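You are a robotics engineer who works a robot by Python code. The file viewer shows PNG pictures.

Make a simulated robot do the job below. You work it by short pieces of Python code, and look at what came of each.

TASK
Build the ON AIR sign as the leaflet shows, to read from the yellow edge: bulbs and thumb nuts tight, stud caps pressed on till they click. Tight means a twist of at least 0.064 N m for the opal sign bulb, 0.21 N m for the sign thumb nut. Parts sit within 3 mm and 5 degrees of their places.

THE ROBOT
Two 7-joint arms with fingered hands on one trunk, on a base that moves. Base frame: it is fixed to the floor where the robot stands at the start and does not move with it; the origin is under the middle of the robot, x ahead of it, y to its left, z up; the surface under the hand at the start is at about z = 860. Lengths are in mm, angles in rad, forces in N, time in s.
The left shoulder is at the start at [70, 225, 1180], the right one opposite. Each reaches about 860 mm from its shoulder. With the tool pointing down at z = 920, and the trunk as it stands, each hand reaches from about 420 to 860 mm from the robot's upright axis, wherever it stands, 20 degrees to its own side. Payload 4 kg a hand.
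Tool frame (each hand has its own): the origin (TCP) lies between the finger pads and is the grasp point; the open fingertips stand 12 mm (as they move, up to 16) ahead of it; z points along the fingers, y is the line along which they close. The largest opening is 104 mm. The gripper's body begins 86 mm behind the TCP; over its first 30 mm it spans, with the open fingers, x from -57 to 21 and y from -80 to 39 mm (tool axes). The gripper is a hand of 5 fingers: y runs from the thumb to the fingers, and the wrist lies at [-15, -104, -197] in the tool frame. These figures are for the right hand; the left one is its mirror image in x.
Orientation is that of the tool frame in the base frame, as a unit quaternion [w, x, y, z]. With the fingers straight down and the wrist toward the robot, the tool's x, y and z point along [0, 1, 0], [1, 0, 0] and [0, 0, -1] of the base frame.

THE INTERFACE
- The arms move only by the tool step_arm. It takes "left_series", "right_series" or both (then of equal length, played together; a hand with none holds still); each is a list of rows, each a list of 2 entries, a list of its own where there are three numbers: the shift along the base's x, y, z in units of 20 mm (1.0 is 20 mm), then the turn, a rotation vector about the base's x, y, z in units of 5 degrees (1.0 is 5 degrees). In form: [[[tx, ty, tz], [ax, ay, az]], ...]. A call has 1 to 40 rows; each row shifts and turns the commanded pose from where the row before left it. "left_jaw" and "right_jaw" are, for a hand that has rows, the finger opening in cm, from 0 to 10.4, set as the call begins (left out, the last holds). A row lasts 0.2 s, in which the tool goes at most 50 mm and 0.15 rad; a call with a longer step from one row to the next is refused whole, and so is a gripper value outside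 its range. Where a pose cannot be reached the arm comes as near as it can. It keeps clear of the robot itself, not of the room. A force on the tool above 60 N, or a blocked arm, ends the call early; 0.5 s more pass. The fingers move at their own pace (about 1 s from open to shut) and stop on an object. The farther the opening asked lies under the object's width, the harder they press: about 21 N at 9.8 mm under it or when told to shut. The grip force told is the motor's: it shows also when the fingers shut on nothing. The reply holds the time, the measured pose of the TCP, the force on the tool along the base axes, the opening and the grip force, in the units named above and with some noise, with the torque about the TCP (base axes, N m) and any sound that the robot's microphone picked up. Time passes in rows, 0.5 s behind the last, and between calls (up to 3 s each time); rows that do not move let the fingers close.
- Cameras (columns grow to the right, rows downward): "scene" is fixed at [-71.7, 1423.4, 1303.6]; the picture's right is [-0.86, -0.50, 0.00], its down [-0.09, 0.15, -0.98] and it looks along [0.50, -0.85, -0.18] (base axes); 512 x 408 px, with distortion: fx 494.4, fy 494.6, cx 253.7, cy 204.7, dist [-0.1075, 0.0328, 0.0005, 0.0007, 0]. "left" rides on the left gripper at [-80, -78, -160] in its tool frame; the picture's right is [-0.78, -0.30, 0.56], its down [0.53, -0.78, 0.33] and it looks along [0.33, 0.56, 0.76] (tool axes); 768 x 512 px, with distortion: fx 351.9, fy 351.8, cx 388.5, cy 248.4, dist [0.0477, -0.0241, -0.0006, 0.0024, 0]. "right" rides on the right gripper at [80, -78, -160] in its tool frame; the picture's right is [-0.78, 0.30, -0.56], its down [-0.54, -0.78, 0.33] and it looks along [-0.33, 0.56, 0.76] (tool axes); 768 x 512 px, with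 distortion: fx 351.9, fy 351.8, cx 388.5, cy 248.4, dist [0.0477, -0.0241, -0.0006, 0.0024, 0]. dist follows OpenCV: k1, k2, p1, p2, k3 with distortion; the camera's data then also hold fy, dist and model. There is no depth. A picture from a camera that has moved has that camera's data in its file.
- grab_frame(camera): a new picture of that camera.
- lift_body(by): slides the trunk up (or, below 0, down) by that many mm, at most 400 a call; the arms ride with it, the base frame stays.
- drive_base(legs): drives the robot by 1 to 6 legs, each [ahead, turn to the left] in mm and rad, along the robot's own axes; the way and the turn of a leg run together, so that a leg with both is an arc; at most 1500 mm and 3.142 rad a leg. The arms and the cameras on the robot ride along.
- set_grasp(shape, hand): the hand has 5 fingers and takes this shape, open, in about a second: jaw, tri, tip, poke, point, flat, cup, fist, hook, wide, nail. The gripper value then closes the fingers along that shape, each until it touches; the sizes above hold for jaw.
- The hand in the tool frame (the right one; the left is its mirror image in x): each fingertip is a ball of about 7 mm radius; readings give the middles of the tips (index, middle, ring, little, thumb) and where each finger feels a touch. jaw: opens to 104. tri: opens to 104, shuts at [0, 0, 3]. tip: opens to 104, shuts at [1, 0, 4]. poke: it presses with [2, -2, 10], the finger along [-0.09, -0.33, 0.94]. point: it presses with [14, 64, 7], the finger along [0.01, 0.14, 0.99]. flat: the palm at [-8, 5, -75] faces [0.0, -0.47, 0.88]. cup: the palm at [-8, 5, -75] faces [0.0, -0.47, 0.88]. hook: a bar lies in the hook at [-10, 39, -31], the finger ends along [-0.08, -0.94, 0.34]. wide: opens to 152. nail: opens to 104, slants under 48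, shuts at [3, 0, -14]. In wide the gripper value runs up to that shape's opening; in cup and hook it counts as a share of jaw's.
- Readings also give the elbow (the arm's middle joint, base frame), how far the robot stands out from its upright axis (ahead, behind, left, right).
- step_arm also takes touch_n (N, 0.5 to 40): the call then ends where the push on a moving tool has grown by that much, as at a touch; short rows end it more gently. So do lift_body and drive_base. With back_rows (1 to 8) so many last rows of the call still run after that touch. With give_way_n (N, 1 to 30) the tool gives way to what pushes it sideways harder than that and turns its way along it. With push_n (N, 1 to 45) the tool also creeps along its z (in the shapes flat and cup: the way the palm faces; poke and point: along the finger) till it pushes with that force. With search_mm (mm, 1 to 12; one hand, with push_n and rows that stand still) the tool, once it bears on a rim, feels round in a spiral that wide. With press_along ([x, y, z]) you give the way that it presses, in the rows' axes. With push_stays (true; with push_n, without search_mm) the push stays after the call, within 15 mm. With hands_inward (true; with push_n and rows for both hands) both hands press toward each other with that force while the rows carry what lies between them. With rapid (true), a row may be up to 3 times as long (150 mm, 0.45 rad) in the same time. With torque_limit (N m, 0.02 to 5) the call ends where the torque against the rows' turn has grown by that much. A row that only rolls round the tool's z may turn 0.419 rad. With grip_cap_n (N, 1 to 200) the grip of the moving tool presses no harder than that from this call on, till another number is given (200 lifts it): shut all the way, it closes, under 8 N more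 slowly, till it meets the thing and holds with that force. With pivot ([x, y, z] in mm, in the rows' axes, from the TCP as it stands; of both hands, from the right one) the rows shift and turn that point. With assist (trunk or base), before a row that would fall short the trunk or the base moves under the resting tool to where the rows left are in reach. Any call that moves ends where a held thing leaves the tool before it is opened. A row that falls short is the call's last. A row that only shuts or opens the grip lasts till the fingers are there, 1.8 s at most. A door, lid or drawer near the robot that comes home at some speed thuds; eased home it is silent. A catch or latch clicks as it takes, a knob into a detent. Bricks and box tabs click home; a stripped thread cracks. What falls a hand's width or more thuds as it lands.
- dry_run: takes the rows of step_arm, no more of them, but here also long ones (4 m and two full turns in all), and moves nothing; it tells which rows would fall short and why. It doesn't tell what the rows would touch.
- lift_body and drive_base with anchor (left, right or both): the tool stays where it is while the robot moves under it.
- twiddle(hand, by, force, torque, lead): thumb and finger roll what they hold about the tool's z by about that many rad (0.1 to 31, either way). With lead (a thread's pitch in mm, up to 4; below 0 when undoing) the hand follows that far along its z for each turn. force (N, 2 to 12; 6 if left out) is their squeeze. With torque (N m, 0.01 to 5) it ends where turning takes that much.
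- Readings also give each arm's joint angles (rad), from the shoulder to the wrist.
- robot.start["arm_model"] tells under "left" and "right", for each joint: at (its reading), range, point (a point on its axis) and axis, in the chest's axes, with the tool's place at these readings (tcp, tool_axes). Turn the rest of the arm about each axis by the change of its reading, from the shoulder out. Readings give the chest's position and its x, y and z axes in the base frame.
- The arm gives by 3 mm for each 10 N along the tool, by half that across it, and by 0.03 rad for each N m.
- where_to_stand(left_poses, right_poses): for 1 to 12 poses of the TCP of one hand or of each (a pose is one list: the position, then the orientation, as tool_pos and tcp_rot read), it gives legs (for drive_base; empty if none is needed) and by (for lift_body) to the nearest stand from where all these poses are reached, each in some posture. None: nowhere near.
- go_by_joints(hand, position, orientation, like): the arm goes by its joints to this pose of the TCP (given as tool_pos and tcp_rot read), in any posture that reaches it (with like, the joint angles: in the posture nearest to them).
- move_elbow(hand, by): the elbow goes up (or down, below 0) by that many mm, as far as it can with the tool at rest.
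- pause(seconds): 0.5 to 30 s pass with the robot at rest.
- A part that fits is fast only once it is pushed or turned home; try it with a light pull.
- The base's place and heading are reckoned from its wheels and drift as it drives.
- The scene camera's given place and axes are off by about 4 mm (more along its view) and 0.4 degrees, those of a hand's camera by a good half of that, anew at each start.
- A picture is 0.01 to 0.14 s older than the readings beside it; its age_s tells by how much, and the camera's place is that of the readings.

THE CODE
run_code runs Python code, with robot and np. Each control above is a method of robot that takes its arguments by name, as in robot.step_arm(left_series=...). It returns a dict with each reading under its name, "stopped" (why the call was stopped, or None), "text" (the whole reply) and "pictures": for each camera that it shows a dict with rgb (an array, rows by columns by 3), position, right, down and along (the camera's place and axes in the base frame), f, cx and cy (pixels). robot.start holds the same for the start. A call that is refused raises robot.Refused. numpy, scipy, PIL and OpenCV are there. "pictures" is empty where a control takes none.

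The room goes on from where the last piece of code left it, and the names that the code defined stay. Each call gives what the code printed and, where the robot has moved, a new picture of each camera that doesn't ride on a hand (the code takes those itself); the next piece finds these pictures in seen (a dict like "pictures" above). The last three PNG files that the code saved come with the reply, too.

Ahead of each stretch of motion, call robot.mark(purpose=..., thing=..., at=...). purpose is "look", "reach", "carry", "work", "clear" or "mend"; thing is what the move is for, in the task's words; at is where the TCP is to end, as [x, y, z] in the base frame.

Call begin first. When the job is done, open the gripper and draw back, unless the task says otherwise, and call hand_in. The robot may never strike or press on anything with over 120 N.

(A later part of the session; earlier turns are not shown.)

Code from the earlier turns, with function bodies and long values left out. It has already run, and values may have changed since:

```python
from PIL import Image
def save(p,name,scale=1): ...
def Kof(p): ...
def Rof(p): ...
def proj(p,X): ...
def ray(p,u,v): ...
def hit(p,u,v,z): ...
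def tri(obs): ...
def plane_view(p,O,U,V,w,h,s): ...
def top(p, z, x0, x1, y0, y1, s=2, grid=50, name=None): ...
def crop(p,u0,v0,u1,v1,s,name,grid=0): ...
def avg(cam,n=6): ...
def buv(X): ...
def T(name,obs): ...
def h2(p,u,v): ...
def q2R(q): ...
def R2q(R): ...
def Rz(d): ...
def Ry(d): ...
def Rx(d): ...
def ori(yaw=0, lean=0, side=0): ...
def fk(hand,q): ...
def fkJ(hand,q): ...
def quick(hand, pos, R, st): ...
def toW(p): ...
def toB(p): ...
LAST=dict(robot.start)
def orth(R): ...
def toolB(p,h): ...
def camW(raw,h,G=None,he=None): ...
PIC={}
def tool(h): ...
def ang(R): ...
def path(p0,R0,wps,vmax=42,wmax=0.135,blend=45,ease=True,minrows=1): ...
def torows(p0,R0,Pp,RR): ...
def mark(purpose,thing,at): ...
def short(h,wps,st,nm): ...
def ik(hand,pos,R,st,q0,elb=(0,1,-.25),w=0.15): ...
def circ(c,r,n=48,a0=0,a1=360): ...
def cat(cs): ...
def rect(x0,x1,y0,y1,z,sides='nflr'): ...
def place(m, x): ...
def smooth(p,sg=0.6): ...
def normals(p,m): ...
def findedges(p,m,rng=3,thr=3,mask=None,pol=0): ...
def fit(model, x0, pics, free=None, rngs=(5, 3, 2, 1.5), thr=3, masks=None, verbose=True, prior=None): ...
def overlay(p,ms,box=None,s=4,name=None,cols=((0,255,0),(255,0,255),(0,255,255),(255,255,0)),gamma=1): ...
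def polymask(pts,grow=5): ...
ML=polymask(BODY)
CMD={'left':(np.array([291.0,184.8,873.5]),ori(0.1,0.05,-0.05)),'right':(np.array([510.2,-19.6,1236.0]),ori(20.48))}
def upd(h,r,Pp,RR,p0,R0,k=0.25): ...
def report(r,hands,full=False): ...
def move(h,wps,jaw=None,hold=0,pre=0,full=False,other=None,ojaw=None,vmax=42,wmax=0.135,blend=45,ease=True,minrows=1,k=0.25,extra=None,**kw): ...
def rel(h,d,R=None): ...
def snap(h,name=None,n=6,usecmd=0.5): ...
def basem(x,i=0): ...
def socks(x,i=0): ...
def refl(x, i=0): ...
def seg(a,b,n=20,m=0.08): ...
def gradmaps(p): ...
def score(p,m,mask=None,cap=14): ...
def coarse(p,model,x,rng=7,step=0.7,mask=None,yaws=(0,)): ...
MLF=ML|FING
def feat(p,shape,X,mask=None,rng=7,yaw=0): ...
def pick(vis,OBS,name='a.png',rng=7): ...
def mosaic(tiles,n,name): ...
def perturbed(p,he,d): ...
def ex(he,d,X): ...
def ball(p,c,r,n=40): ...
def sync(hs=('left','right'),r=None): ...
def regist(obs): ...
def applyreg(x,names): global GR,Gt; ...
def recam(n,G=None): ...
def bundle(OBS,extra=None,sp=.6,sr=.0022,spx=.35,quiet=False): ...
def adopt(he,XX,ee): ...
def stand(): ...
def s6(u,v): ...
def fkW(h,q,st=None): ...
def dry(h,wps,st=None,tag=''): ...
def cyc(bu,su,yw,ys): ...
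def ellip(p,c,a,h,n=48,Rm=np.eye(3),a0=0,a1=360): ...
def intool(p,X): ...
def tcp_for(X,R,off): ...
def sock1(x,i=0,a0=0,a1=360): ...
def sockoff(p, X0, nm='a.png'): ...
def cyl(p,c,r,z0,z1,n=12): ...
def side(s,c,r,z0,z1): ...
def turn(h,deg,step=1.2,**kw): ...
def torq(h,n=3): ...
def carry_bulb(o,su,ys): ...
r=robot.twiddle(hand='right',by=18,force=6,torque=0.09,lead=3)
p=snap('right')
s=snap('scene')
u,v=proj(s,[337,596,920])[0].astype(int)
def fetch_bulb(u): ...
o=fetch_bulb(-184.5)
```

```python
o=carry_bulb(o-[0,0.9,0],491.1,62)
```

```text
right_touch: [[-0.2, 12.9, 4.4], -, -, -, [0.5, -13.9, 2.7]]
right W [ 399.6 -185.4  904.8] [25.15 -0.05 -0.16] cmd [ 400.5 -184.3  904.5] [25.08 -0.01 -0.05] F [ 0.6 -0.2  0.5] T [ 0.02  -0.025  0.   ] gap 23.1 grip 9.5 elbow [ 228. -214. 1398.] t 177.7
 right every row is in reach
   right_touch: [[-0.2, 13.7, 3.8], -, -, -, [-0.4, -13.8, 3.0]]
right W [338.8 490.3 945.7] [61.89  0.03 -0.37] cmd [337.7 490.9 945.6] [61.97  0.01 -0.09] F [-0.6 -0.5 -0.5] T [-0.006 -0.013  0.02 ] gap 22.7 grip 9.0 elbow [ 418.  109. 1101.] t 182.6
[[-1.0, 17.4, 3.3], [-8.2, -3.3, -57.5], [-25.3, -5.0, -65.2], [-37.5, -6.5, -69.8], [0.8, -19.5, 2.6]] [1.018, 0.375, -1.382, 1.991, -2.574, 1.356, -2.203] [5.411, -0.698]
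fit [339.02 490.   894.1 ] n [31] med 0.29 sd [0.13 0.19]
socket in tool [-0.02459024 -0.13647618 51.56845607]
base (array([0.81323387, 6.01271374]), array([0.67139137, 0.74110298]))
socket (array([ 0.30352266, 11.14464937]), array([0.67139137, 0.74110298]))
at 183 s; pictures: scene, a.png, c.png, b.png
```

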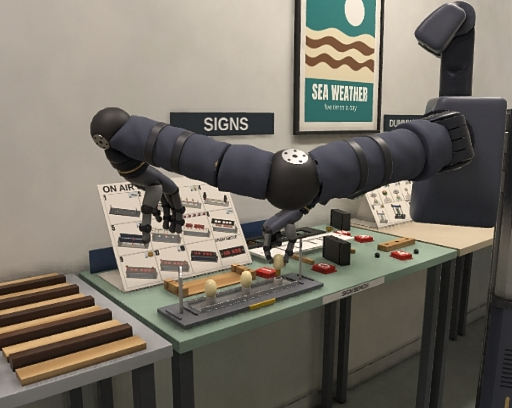

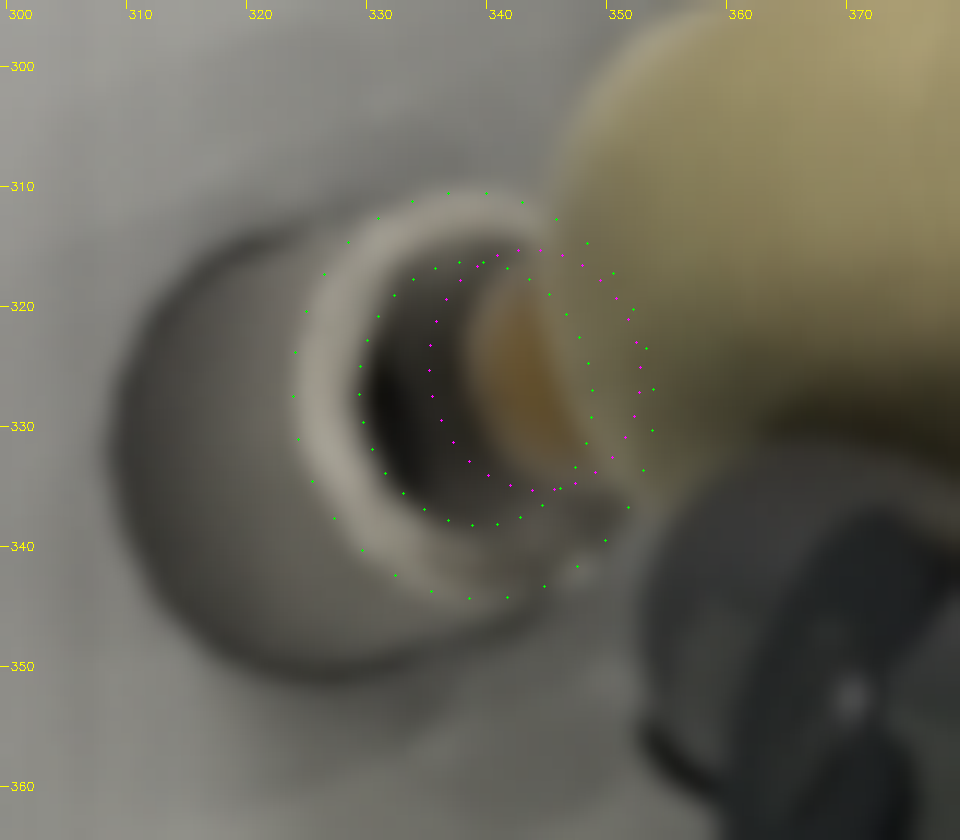

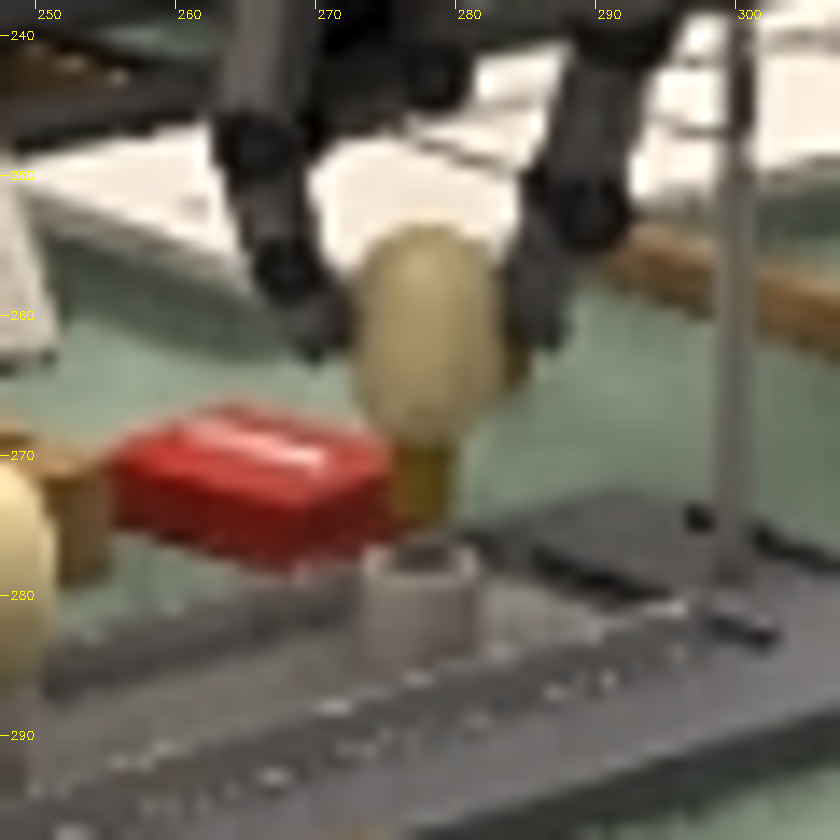

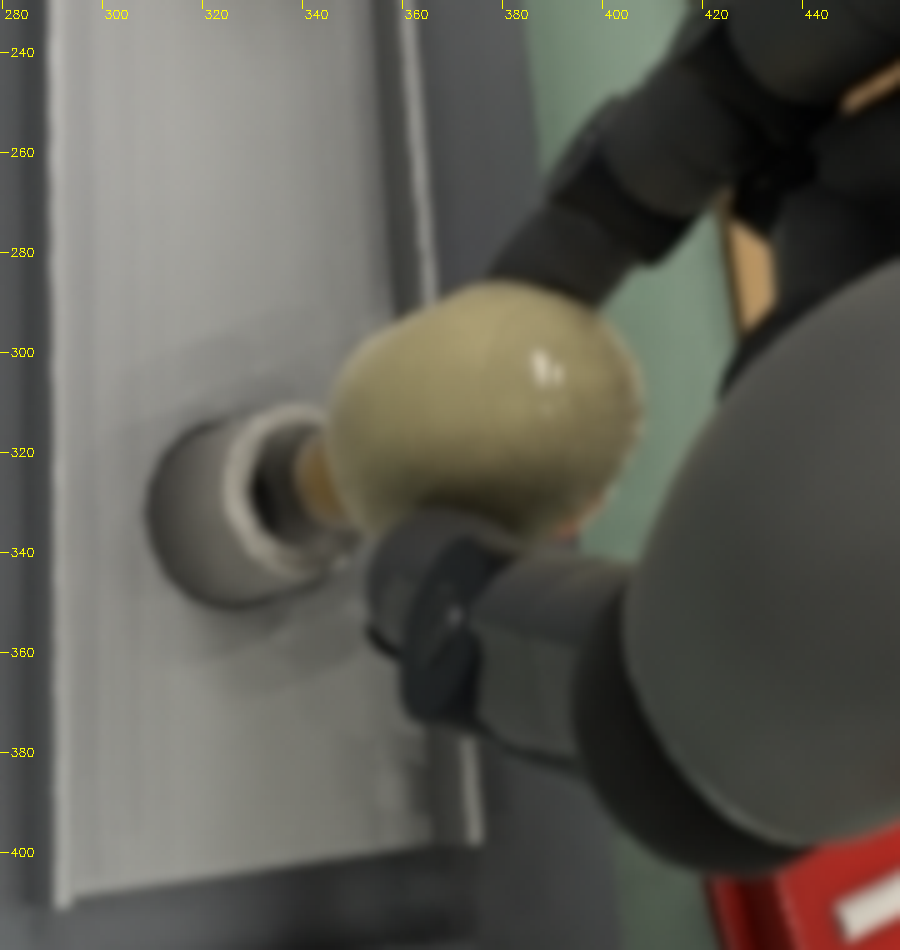

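```python
mark('carry','opal sign bulb',CMD['right'][0]+[0.8,-0.3,-18])
r=move('right',[rel('right',(0.8,-0.3,-4)),rel('right',(0.8,-0.3,-24))],vmax=3.5,blend=0,ease=False,touch_n=2)
p=snap('right'); crop(p,280,230,460,420,5,'a.png',20); print(r['right_fingertips'])
if CMD['right'][0][2]<931:
    mark('work','opal sign bulb',(338,491,922))
    r=robot.twiddle(hand='right',by=18,force=6,torque=0.095,lead=3); sync(['right'],r); report(r,['right'])
p=snap('right'); crop(p,280,230,460,420,5,'b.png',20)
s=snap('scene'); crop(s,190,240,310,315,12,'c.png',10);
```

```text
right_touch: [[0.0, 13.5, 4.4], -, -, -, [0.0, -12.7, 2.7]]
   stopped in row 7 (right hand): the force on the tool changed by as much as was asked; the commanded pose now lies on the row's line, as far along as the tool got
right W [336.4 491.4 929.2] [61.92  0.05 -0.28] cmd [338.1 490.7 929.1] [61.96  0.02 -0.14] F [ 1.5  1.6 -1. ] T [-0.001 -0.054 -0.01 ] gap 22.9 grip 8.6 elbow [ 412.  104. 1090.] t 184.4
[[-0.4, 19.2, 3.8], [-8.2, -3.3, -57.5], [-25.3, -5.0, -65.2], [-37.5, -6.5, -69.8], [-0.3, -19.5, 2.4]]
   fingers rolled: 14.608
   strokes: 22
   stopped: the twist at the wrist rose to the torque asked for
right W [339.1 491.1 922.8] [38.93 -0.21  0.47] cmd [339.5 491.1 922.9] [38.93 -0.21  0.47] F [0. 0. 0.] T [-0.019 -0.007  0.   ] gap 33.8 grip 0.2 elbow [ 398.  133. 1073.] t 240.1
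at 240 s; pictures: scene, a.png, b.png, c.png
```

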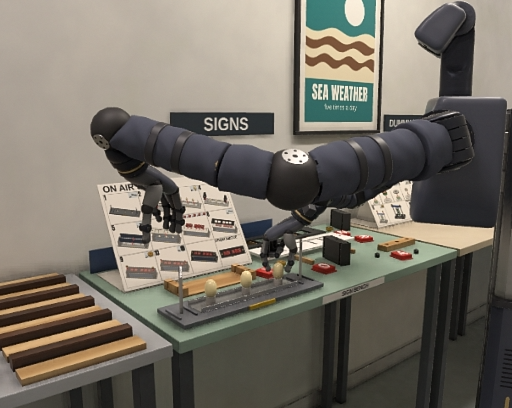

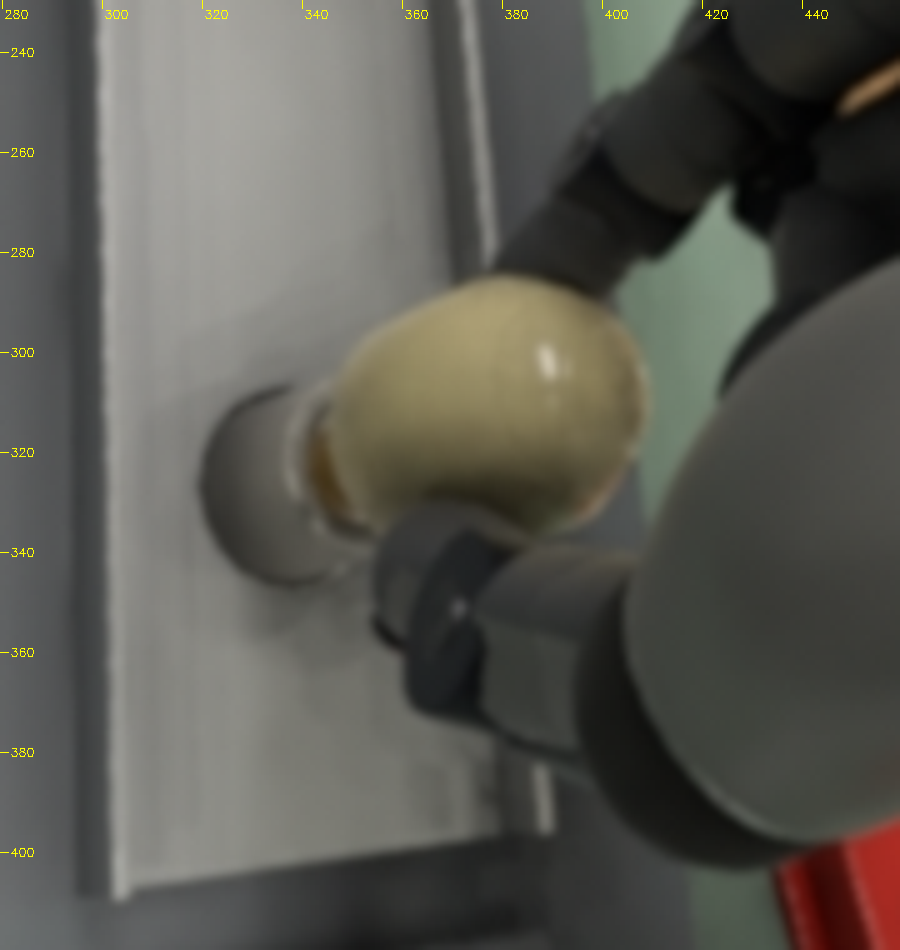

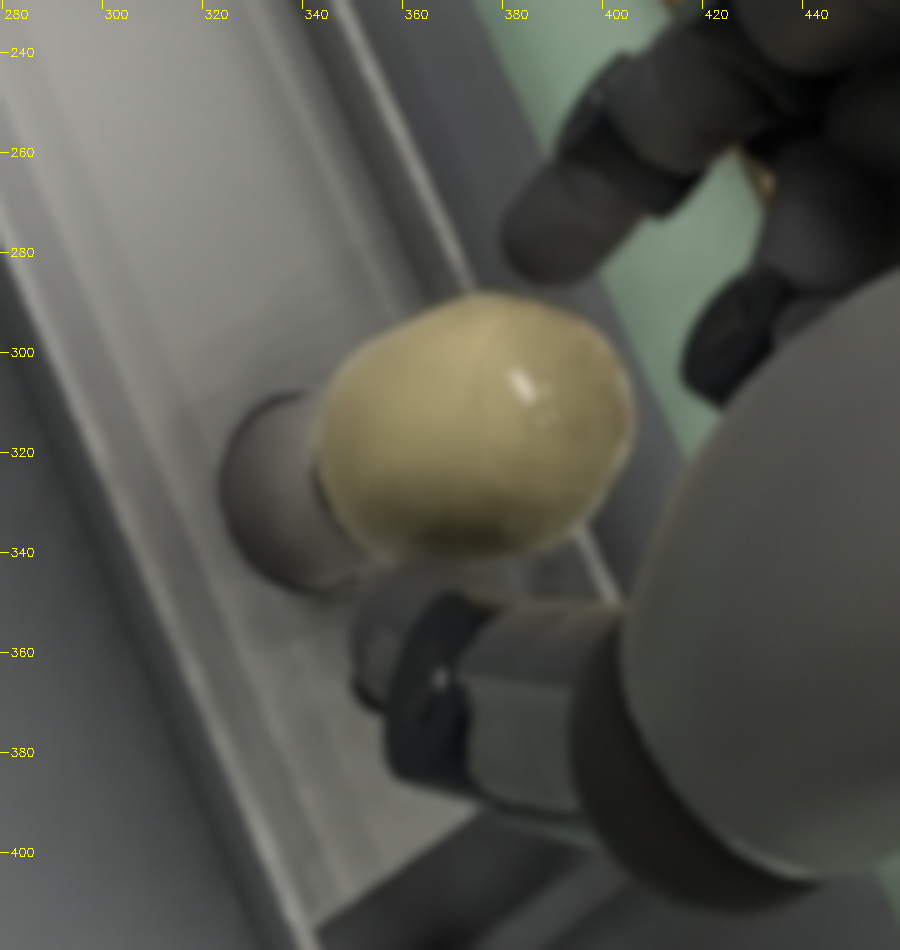

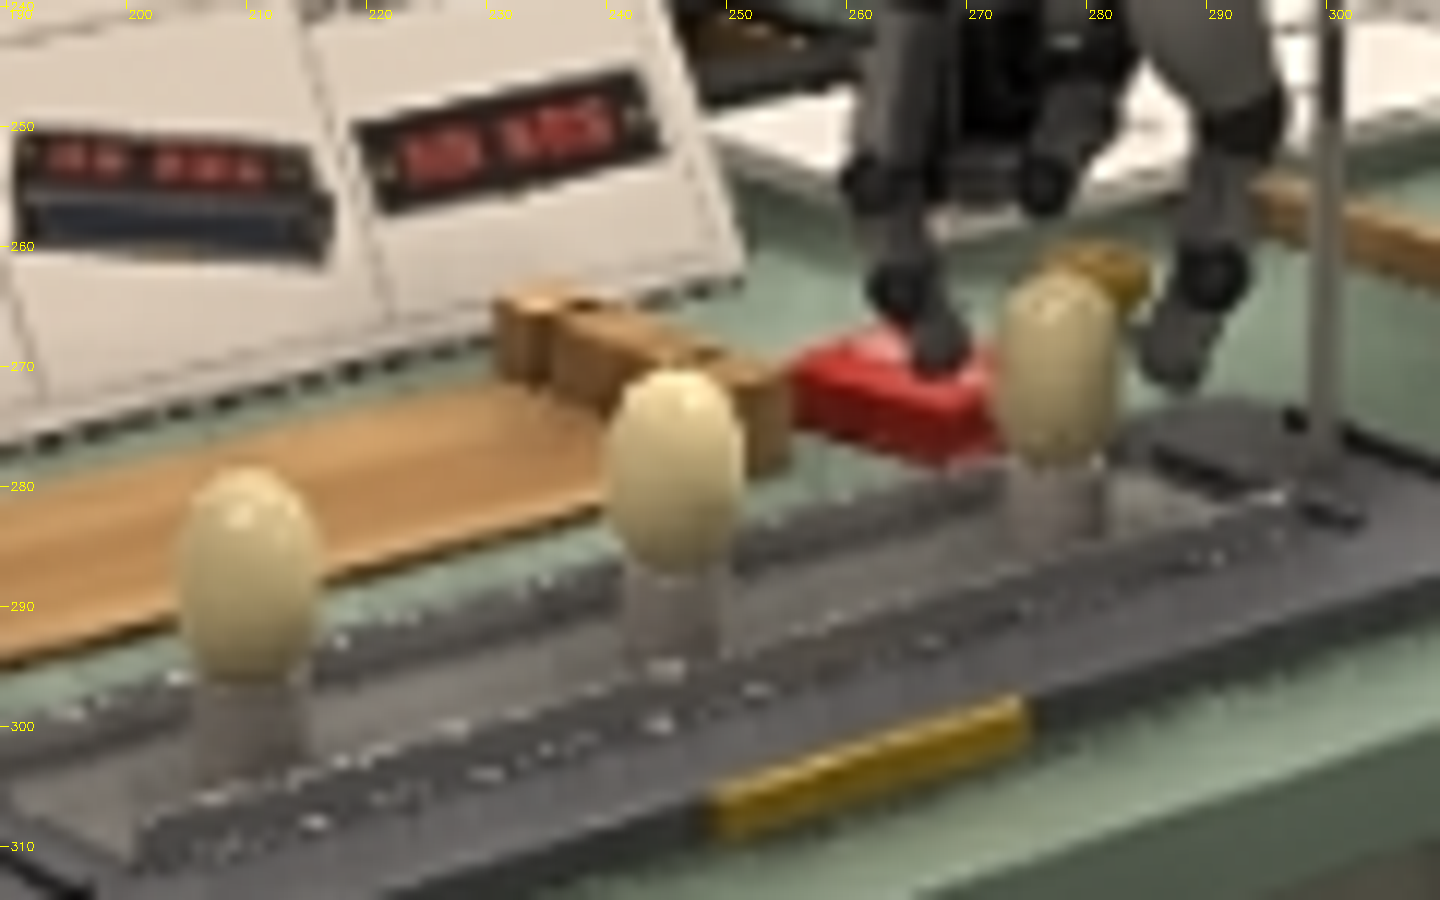

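```python
def gam(im,g): return (255*(im/255.)**g).astype(np.uint8)
a=gam(top(PIC['l1'],928.5,355,490,125,215,8,grid=0),.55); b=gam(top(PIC['l4'],928.5,355,490,125,215,8,grid=0),.55)
Image.fromarray(np.hstack([a,b])).save('a.png')
a=gam(top(PIC['r1'],928.5,600,830,-290,-60,3.5,grid=25),.55); b=gam(top(PIC['l8'],928.5,600,830,-290,-60,3.5,grid=25),.55)
Image.fromarray(np.hstack([a,b])).save('b.png')
Image.fromarray(gam(top(PIC['l8'],875,270,405,370,470,9,grid=10),.8)).save('c.png')
```

```text
at 240 s; pictures: a.png, b.png, c.png
```

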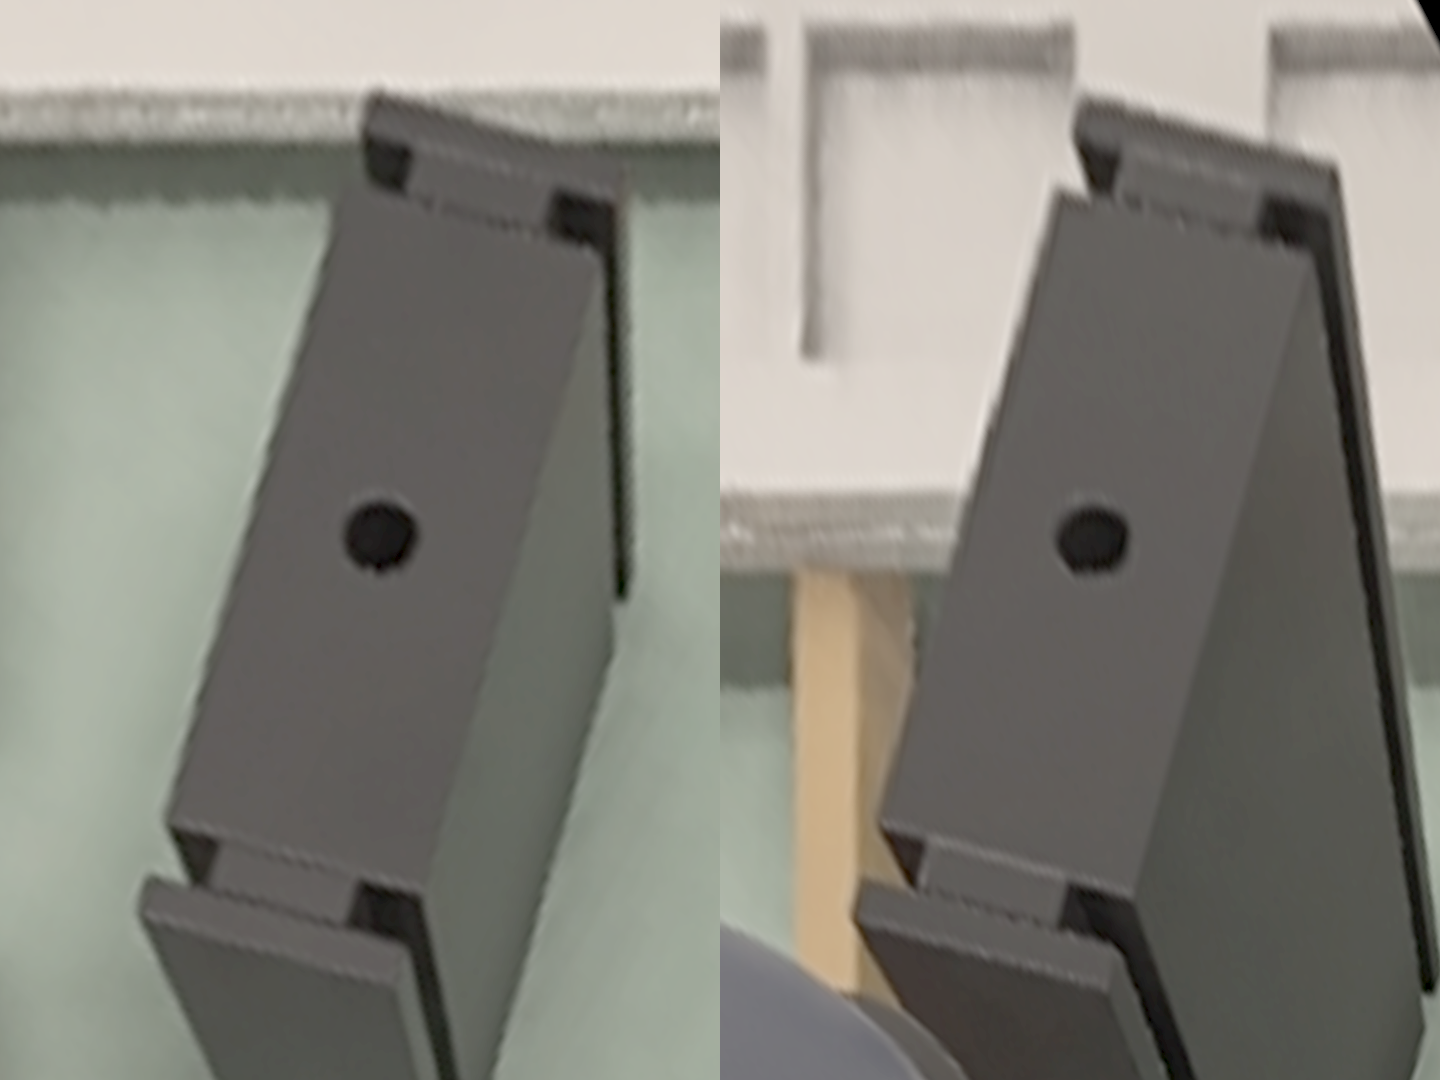

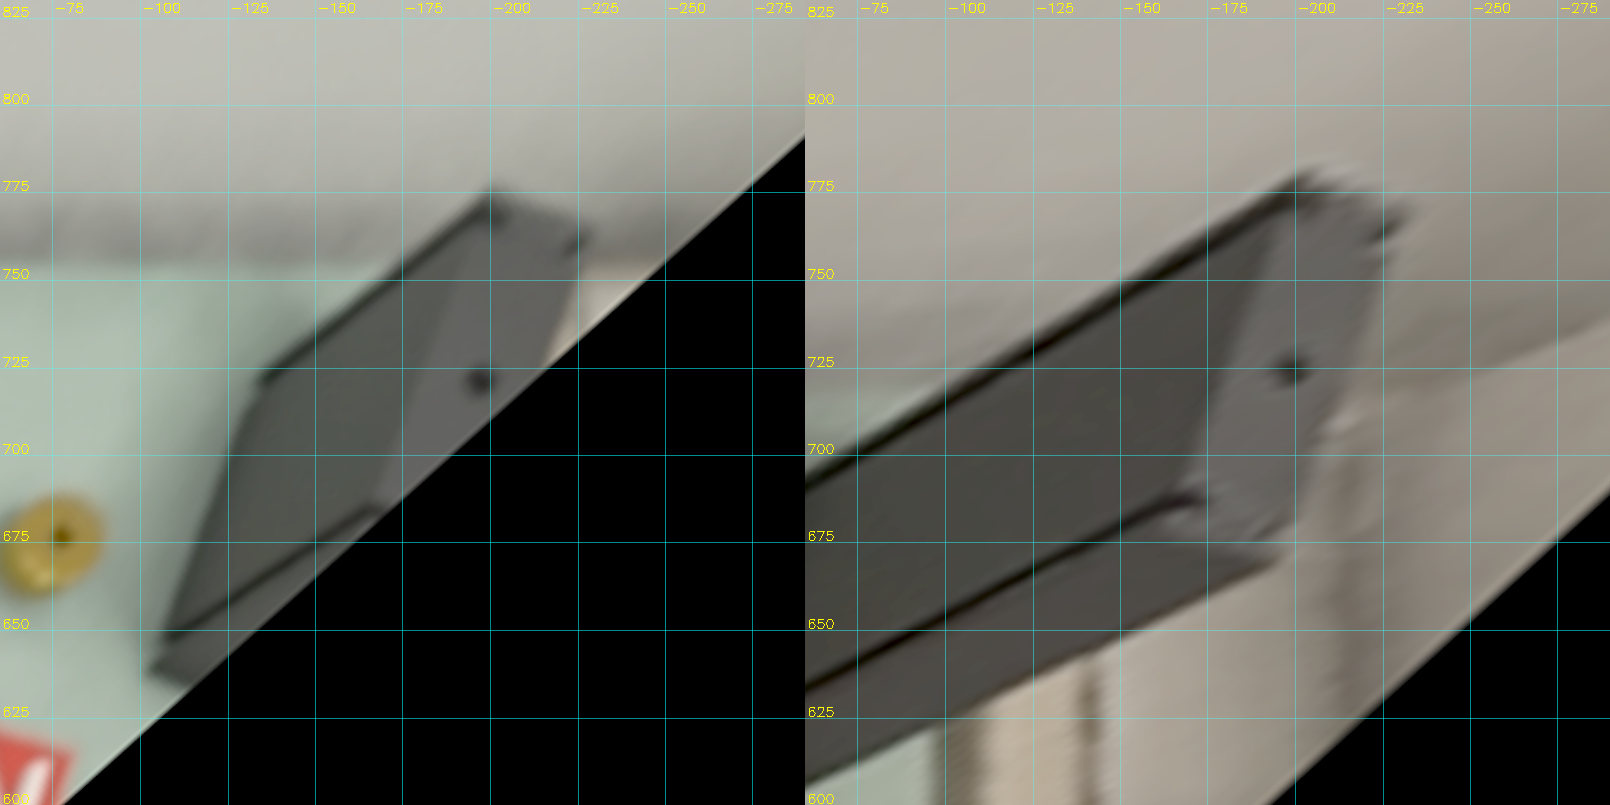

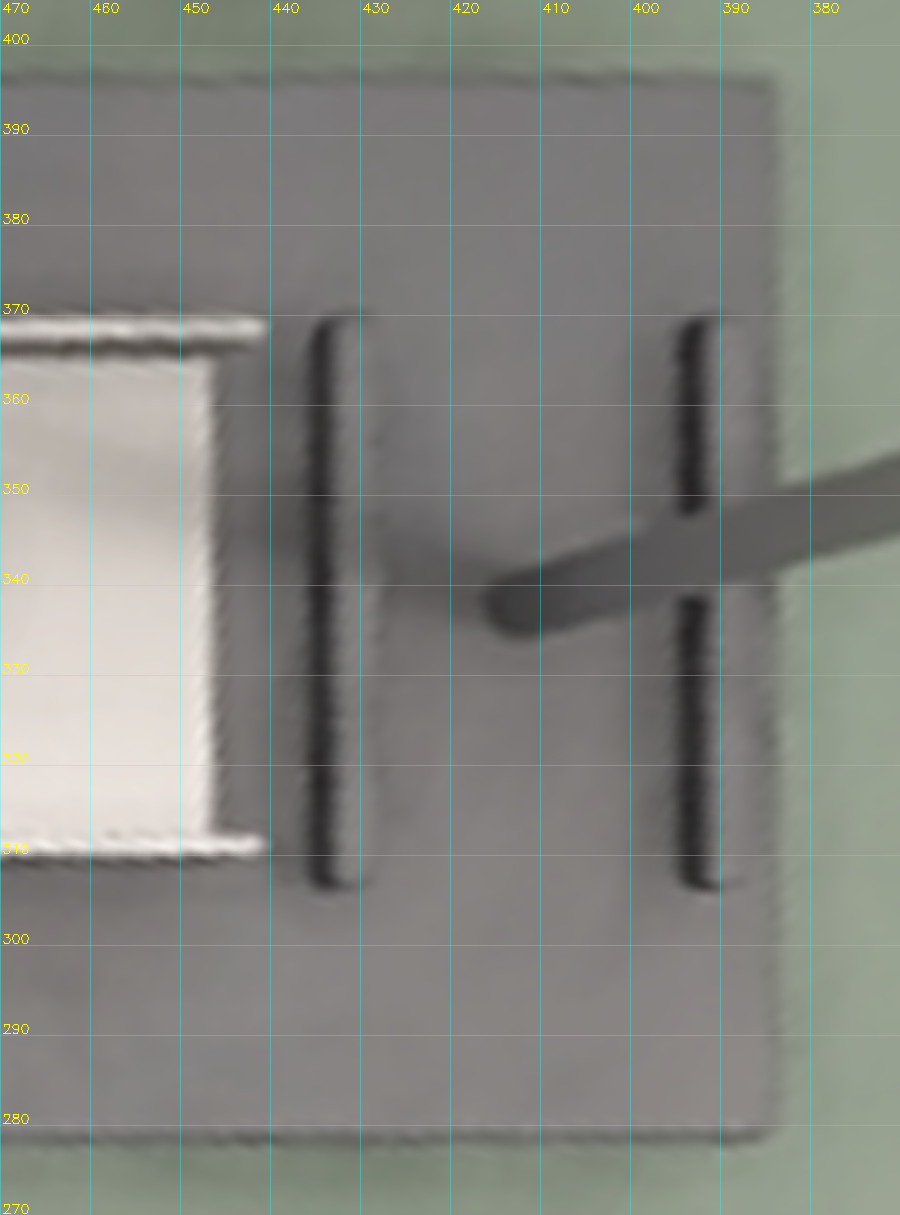

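```python
print(stand(),LAST['left_joint angles'],LAST['right_joint angles'])
B1=np.array([422.7,167.9,928.5]);B2=np.array([721.5,-197,928.5])
dry('right',[rel('right',(0,0,100)),((520,200,1060),ori(15)),((710,-190,1020),ori(-19)),(B2-[0,0,12],ori(-19)),((715,-190,1000),ori(-19)),((520,200,1080),ori(0)),((337,411,1060),ori(0)),((337,411,928),ori(0))],tag='blk2 wide')
for yw,ye in [(-14,0),(-104,-90)]:
    dry('left',[((380,560,1100),ori((yw-67)/2)),((423,168,1010),ori(yw)),(B1-[0,0,12],ori(yw)),((423,168,1000),ori(yw)),((400,450,1080),ori(ye)),((337,781,1060),ori(ye)),((337,781,928),ori(ye))],tag=str(yw))
    for hd in (20,12):
        dry('left',[((380,560,1100),ori((yw-67)/2)),((423,168,1010),ori(yw)),(B1-[0,0,12],ori(yw)),((423,168,1000),ori(yw)),((400,450,1080),ori(ye)),((337,781,1060),ori(ye)),((337,781,928),ori(ye))],tag=str((yw,hd)),st=(*stand()[:2],hd,stand()[3]))
```

```text
(np.float64(-37.22253813497505), np.float64(237.78660081594927), np.float64(27.912876840706875), np.float64(1260.0999999999997)) [1.269, 0.916, -0.833, 0.944, 1.792, -1.911, -1.557] [0.946, 0.272, -1.408, 1.944, -2.77, 1.595, -1.833]
blk2 wide right every row is in reach
-14 left left: row 2, 3, 4, 5 (row 2: the arm would meet the other arm; short by 163.0 mm and 0.192 rad; another posture of the arm reaches the last pose
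(-14, 20) left left: row 2, 3, 4, 5 (row 2: the arm would meet the other arm; short by 121.0 mm and 0.14 rad; another posture of the arm reaches the last pose
(-14, 12) left left: row 2, 3, 4, 5 (row 2: the arm would meet the other arm; short by 182.0 mm and 0.209 rad; another posture of the arm reaches the last pose
-104 left left: row 2, 3, 4, 5 (row 2: the arm would meet the other arm; short by 167.0 mm and 0.122 rad; another posture of the arm reaches the last pose
(-104, 20) left left: row 2, 3, 4, 5 (row 2: the arm would meet the other arm; short by 91.0 mm and 0.07 rad; another posture of the arm reaches the last pose
(-104, 12) left every row is in reach
at 240 s; pictures: scene
```

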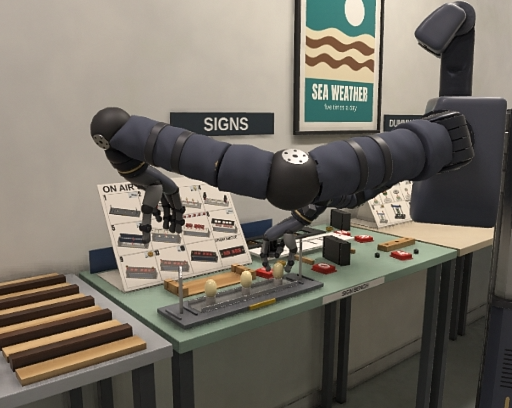

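```python
mark('reach','end block',(715,-194,975))
wp=[rel('right',(0,0,60)),((365,470,1030),ori(35)),((520,200,1060),ori(15)),((700,-185,1020),ori(-19)),((717,-195,975),ori(-19))]
r=move('right',wp,jaw=44,blend=28)
r=robot.set_grasp(shape='wide',hand='right'); report(r,['right']); print(r['right_fingertips'],r['right_joint angles'])
p=snap('right','r10'); save(p,'a.png',2)
for yw,ye in [(-14,0),(-104,-90)]:
    for hd in (27.9,20,12):
        dry('left',[((380,560,1100),ori((yw-67)/2)),((423,168,1010),ori(yw)),(B1-[0,0,12],ori(yw)),((423,168,1000),ori(yw)),((400,450,1080),ori(ye)),((337,781,1060),ori(ye)),((337,781,928),ori(ye))],tag=str((yw,hd)),st=(*stand()[:2],hd,stand()[3]))
```

```text
right W [ 717.1 -196.5  972.4] [-18.97   0.1   -0.12] cmd [ 717.  -195.3  974.4] [-18.99   0.02  -0.03] F [-0.1  1.  -0.7] T [-0.026  0.012  0.   ] gap 44.7 grip 0.1 elbow [ 313. -204. 1246.] t 245.3
right W [ 716.8 -196.6  972.7] [-18.99   0.19  -0.17] cmd [ 717.  -195.3  974.4] [-18.99   0.02  -0.03] F [-0.2  0.8 -0.4] T [ 0.001 -0.032 -0.02 ] gap 148.2 grip 0.1 elbow [ 313. -205. 1246.] t 246.2
[[5.4, 81.2, -13.0], [-10.7, 81.7, -12.0], [-28.7, 72.8, -11.3], [-47.7, 68.7, -26.7], [0.2, -83.7, -14.1]] [1.007, 1.524, -1.269, 1.21, -1.923, 0.775, -2.429]
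(-14, 27.9) left every row is in reach
(-14, 20) left every row is in reach
(-14, 12) left every row is in reach
(-104, 27.9) left left: row 3, 4 (row 3: the arm would meet the robot's body; short by 70.0 mm and 0.0 rad; another posture of the arm reaches the last pose
(-104, 20) left every row is in reach
(-104, 12) left every row is in reach
at 246 s; pictures: scene, a.png
```

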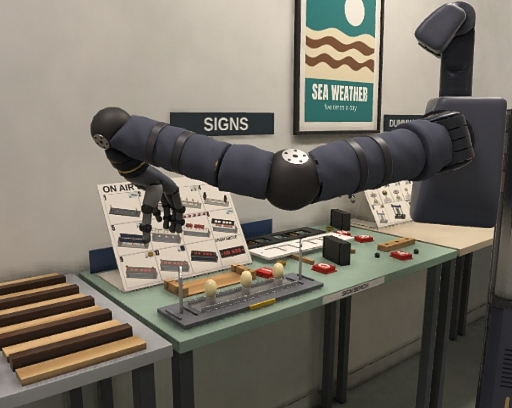

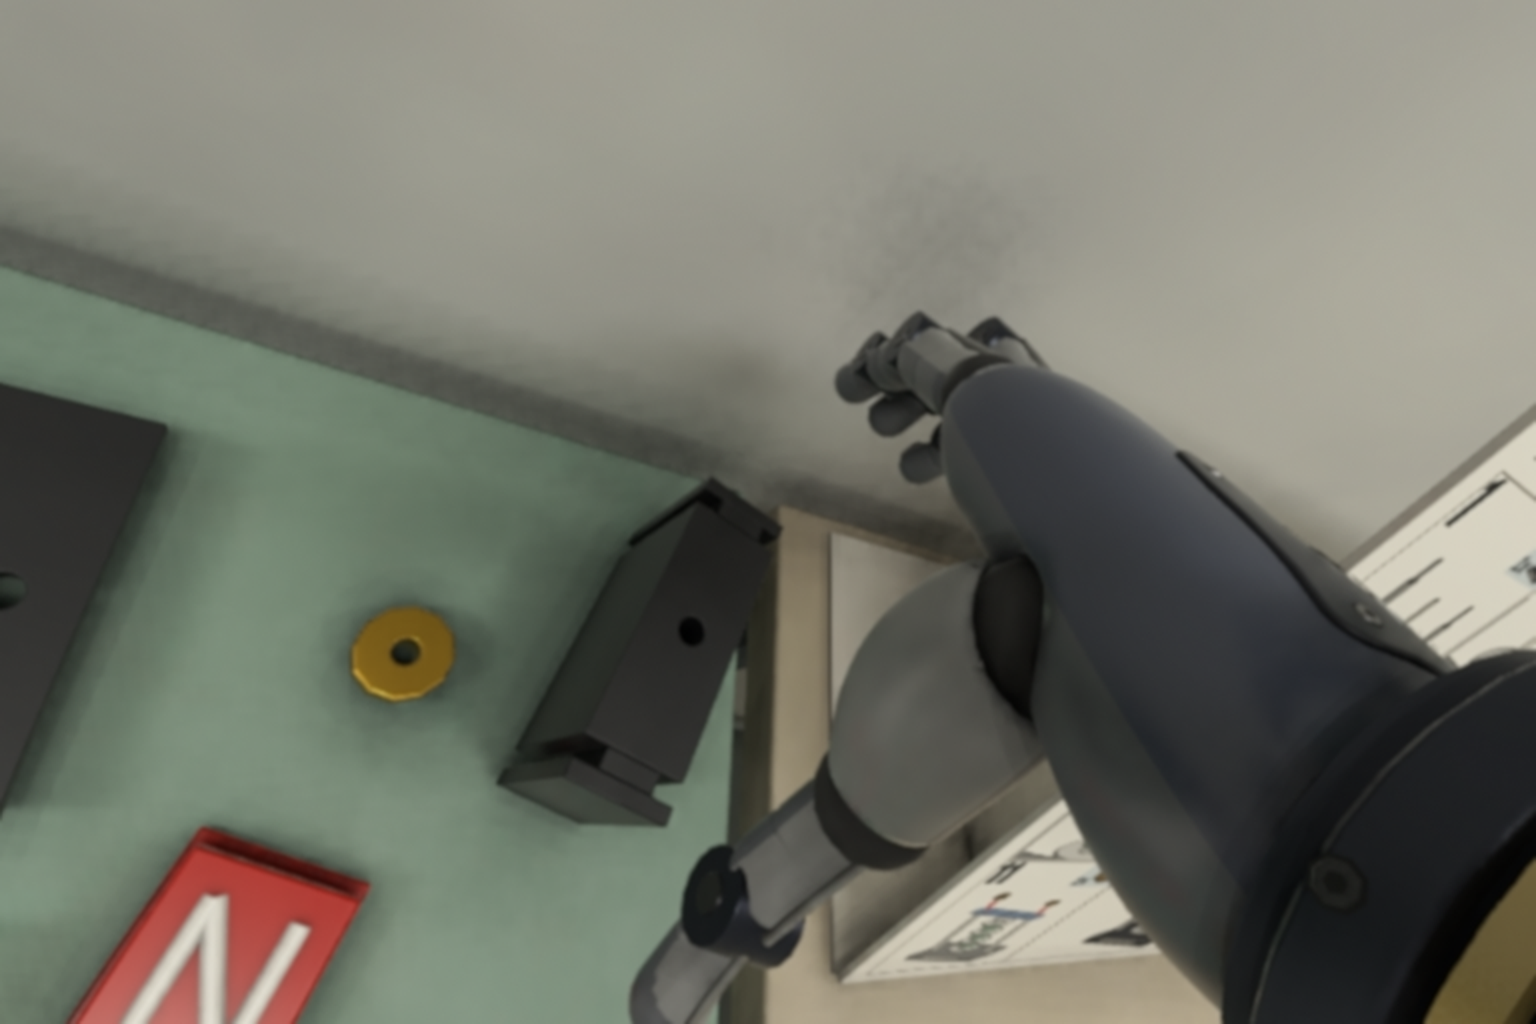

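```python
BD=dict(hl=53,ht=16.65,H=68.5,g0=41,g1=47.7,gd=7.4,r=4.6)
def blockm(p,x,d=None,hole=True):
    # origin: middle of the top face; x along the length
    d=d or BD; hl,ht,H,g0,g1=d['hl'],d['ht'],d['H'],d['g0'],d['g1']
    R=Rz(x[3])@(Ry(x[4])@Rx(x[5]) if len(x)>5 else np.eye(3)); c=R.T@(p['position']-np.array(x[:3]))
    sx,sy=np.sign(c[0]),np.sign(c[1]); cs=[]
    for s in (-1,1): cs+=[seg((-g0,s*ht,0),(g0,s*ht,0),24),seg((s*hl,-ht,0),(s*hl,ht,0),12,.12)]
    if hole: cs.append(circ((0,0,0),d['r'],20))
    cs+=[seg((-g0,sy*ht,-H),(g0,sy*ht,-H),24),seg((sx*hl,-ht,-H),(sx*hl,ht,-H),12,.12)]
    cs+=[seg((sx*hl,-sy*ht,0),(sx*hl,-sy*ht,-H),16),seg((-sx*hl,sy*ht,0),(-sx*hl,sy*ht,-H),16),seg((sx*hl,sy*ht,0),(sx*hl,sy*ht,-H),16)]
    return place(cat(cs),x)
pics=[PIC[n] for n in ('l1','l2','l4','r2','l8')]
def bm(x,i): return blockm(pics[i],[*(x[:3]+x[8+3*i:11+3*i]),x[3]],dict(BD,hl=x[4],ht=x[5],H=x[6],r=x[7]))
x=fit(bm,[*B1,-14.5,53,16.65,68.5,4.6]+[0]*15,pics,masks=[MLF,MLF,MLF,None,MLF],thr=1.5,rngs=(3,2,1.5),prior=lambda x:x[8:]*.6)
BD.update(hl=x[4],ht=x[5],H=x[6],r=x[7]); XB1=x[:4].copy()
p=PIC['r10']
XB2=fit(lambda x,i:blockm(p,x),[*B2,-19],[p],thr=1.5,rngs=(6,4,2,1.5))
overlay(p,[blockm(p,XB2)],name='a.png',gamma=.6); overlay(pics[2],[bm(x,2)],name='b.png',gamma=.6);
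```

```text
fit [422.61 168.26 928.6  -15.65  53.67  16.76  69.05   4.32  -0.09  -1.08   0.32  -0.22   0.19  -0.75  -0.26   0.09  -0.08   0.79   0.06   1.27   1.28  -0.08
  -0.11] n [175, 149, 150, 132, 172] med 0.13 sd [0.73 0.48 0.67 0.05 0.12 0.05 0.18 0.06 0.59 0.49 0.7  0.61 0.49 0.62 0.61 0.49 0.6  0.62 0.61 0.66 0.68 0.82 0.63]
fit [ 722.8  -196.02  929.28  -20.35] n [173] med 0.18 sd [0.07 0.12 0.26 0.11]
at 246 s; pictures: a.png, b.png
```

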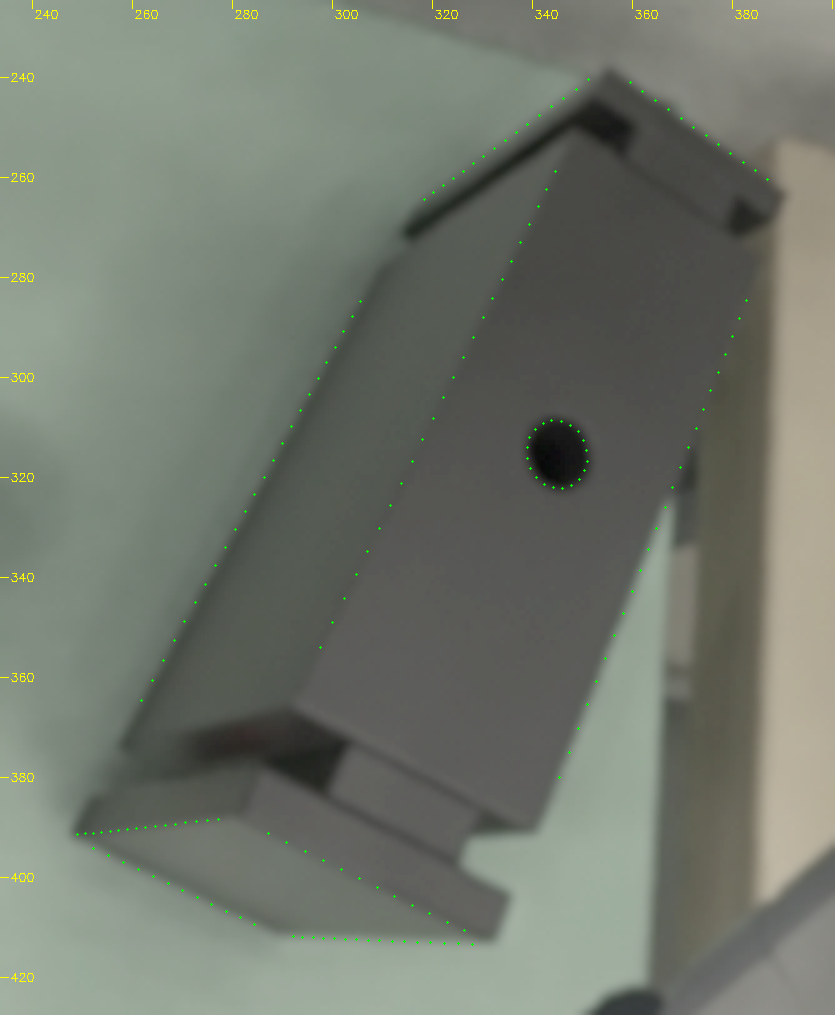

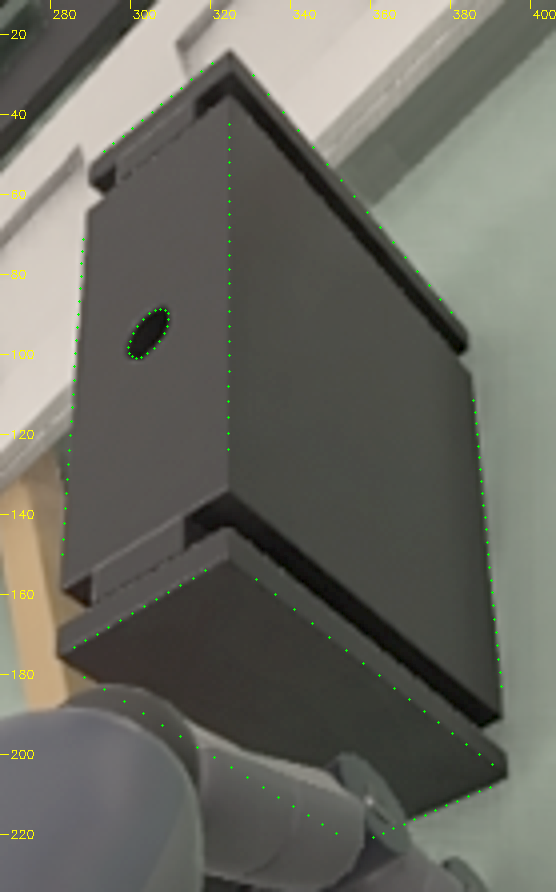

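```python
mark('reach','end block',(723.7,-193.7,914))
wl=[((380,560,1100),ori(-40)),((415,200,1030),ori(-15.65)),((421.9,165.9,975),ori(-15.65))]
dry('left',wl)
r=move('right',[((723.7,-193.7,950),ori(-20.35)),((723.7,-193.7,916),ori(-20.35))],jaw=124,blend=10,other=wl,ojaw=104,hold=1)
print(r['right_fingertips'])
r=robot.set_grasp(shape='wide',hand='left'); LAST.update(r)
p=snap('right','r11'); q=snap('left','l11')
XB2=fit(lambda x,i:blockm(p,x),XB2,[p],thr=1.5,rngs=(4,2,1.5),masks=[np.roll(ML[:,::-1],10,1)]); print(intool(p,XB2[:3]),XB2[3]-ang(p['tR'])[0])
XB1=fit(lambda x,i:blockm(q,x),XB1,[q],thr=1.5,rngs=(5,3,2,1.5),masks=[ML]); print(intool(q,XB1[:3]),XB1[3]-ang(q['tR'])[0])
overlay(p,[blockm(p,XB2)],box=[240,150,500,500],s=3,name='a.png',gamma=.6); overlay(q,[blockm(q,XB1)],box=[280,150,540,500],s=3,name='b.png',gamma=.6);
```

```text
left every row is in reach
right W [ 723.  -193.7  915.7] [-20.65   0.14  -0.13] cmd [ 723.4 -194.   915.9] [-20.43   0.04  -0.03] F [-0.1  0.5 -0.3] T [0.019 0.007 0.   ] gap 124.5 grip 0.1 elbow [ 330. -190. 1229.] t 251.4
left W [418.8 165.9 976.1] [-15.59  -0.03   0.03] cmd [421.4 166.  975.2] [-15.64  -0.     0.01] F [ 0.8  0.2 -0.3] T [-0.006 -0.013 -0.01 ] gap 96.3 grip 0.1 elbow [ 230.  503. 1154.] t 251.4
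[[5.3, 69.0, -3.7], [-10.9, 68.7, -1.6], [-27.0, 69.4, -4.3], [-42.4, 66.1, -26.4], [-0.2, -68.8, -4.0]]
fit [ 722.89 -195.15  929.92  -20.64] n [142] med 0.16 sd [0.05 0.1  0.21 0.09]
[ -1.45478606   0.48955708 -14.23193078] 0.014548267945528437
fit [422.41 167.47 929.7  -15.91] n [176] med 0.14 sd [0.1  0.08 0.26 0.1 ]
[ 2.61119578  3.02310341 46.52835719] -0.324051257696901
at 253 s; pictures: scene, a.png, b.png
```

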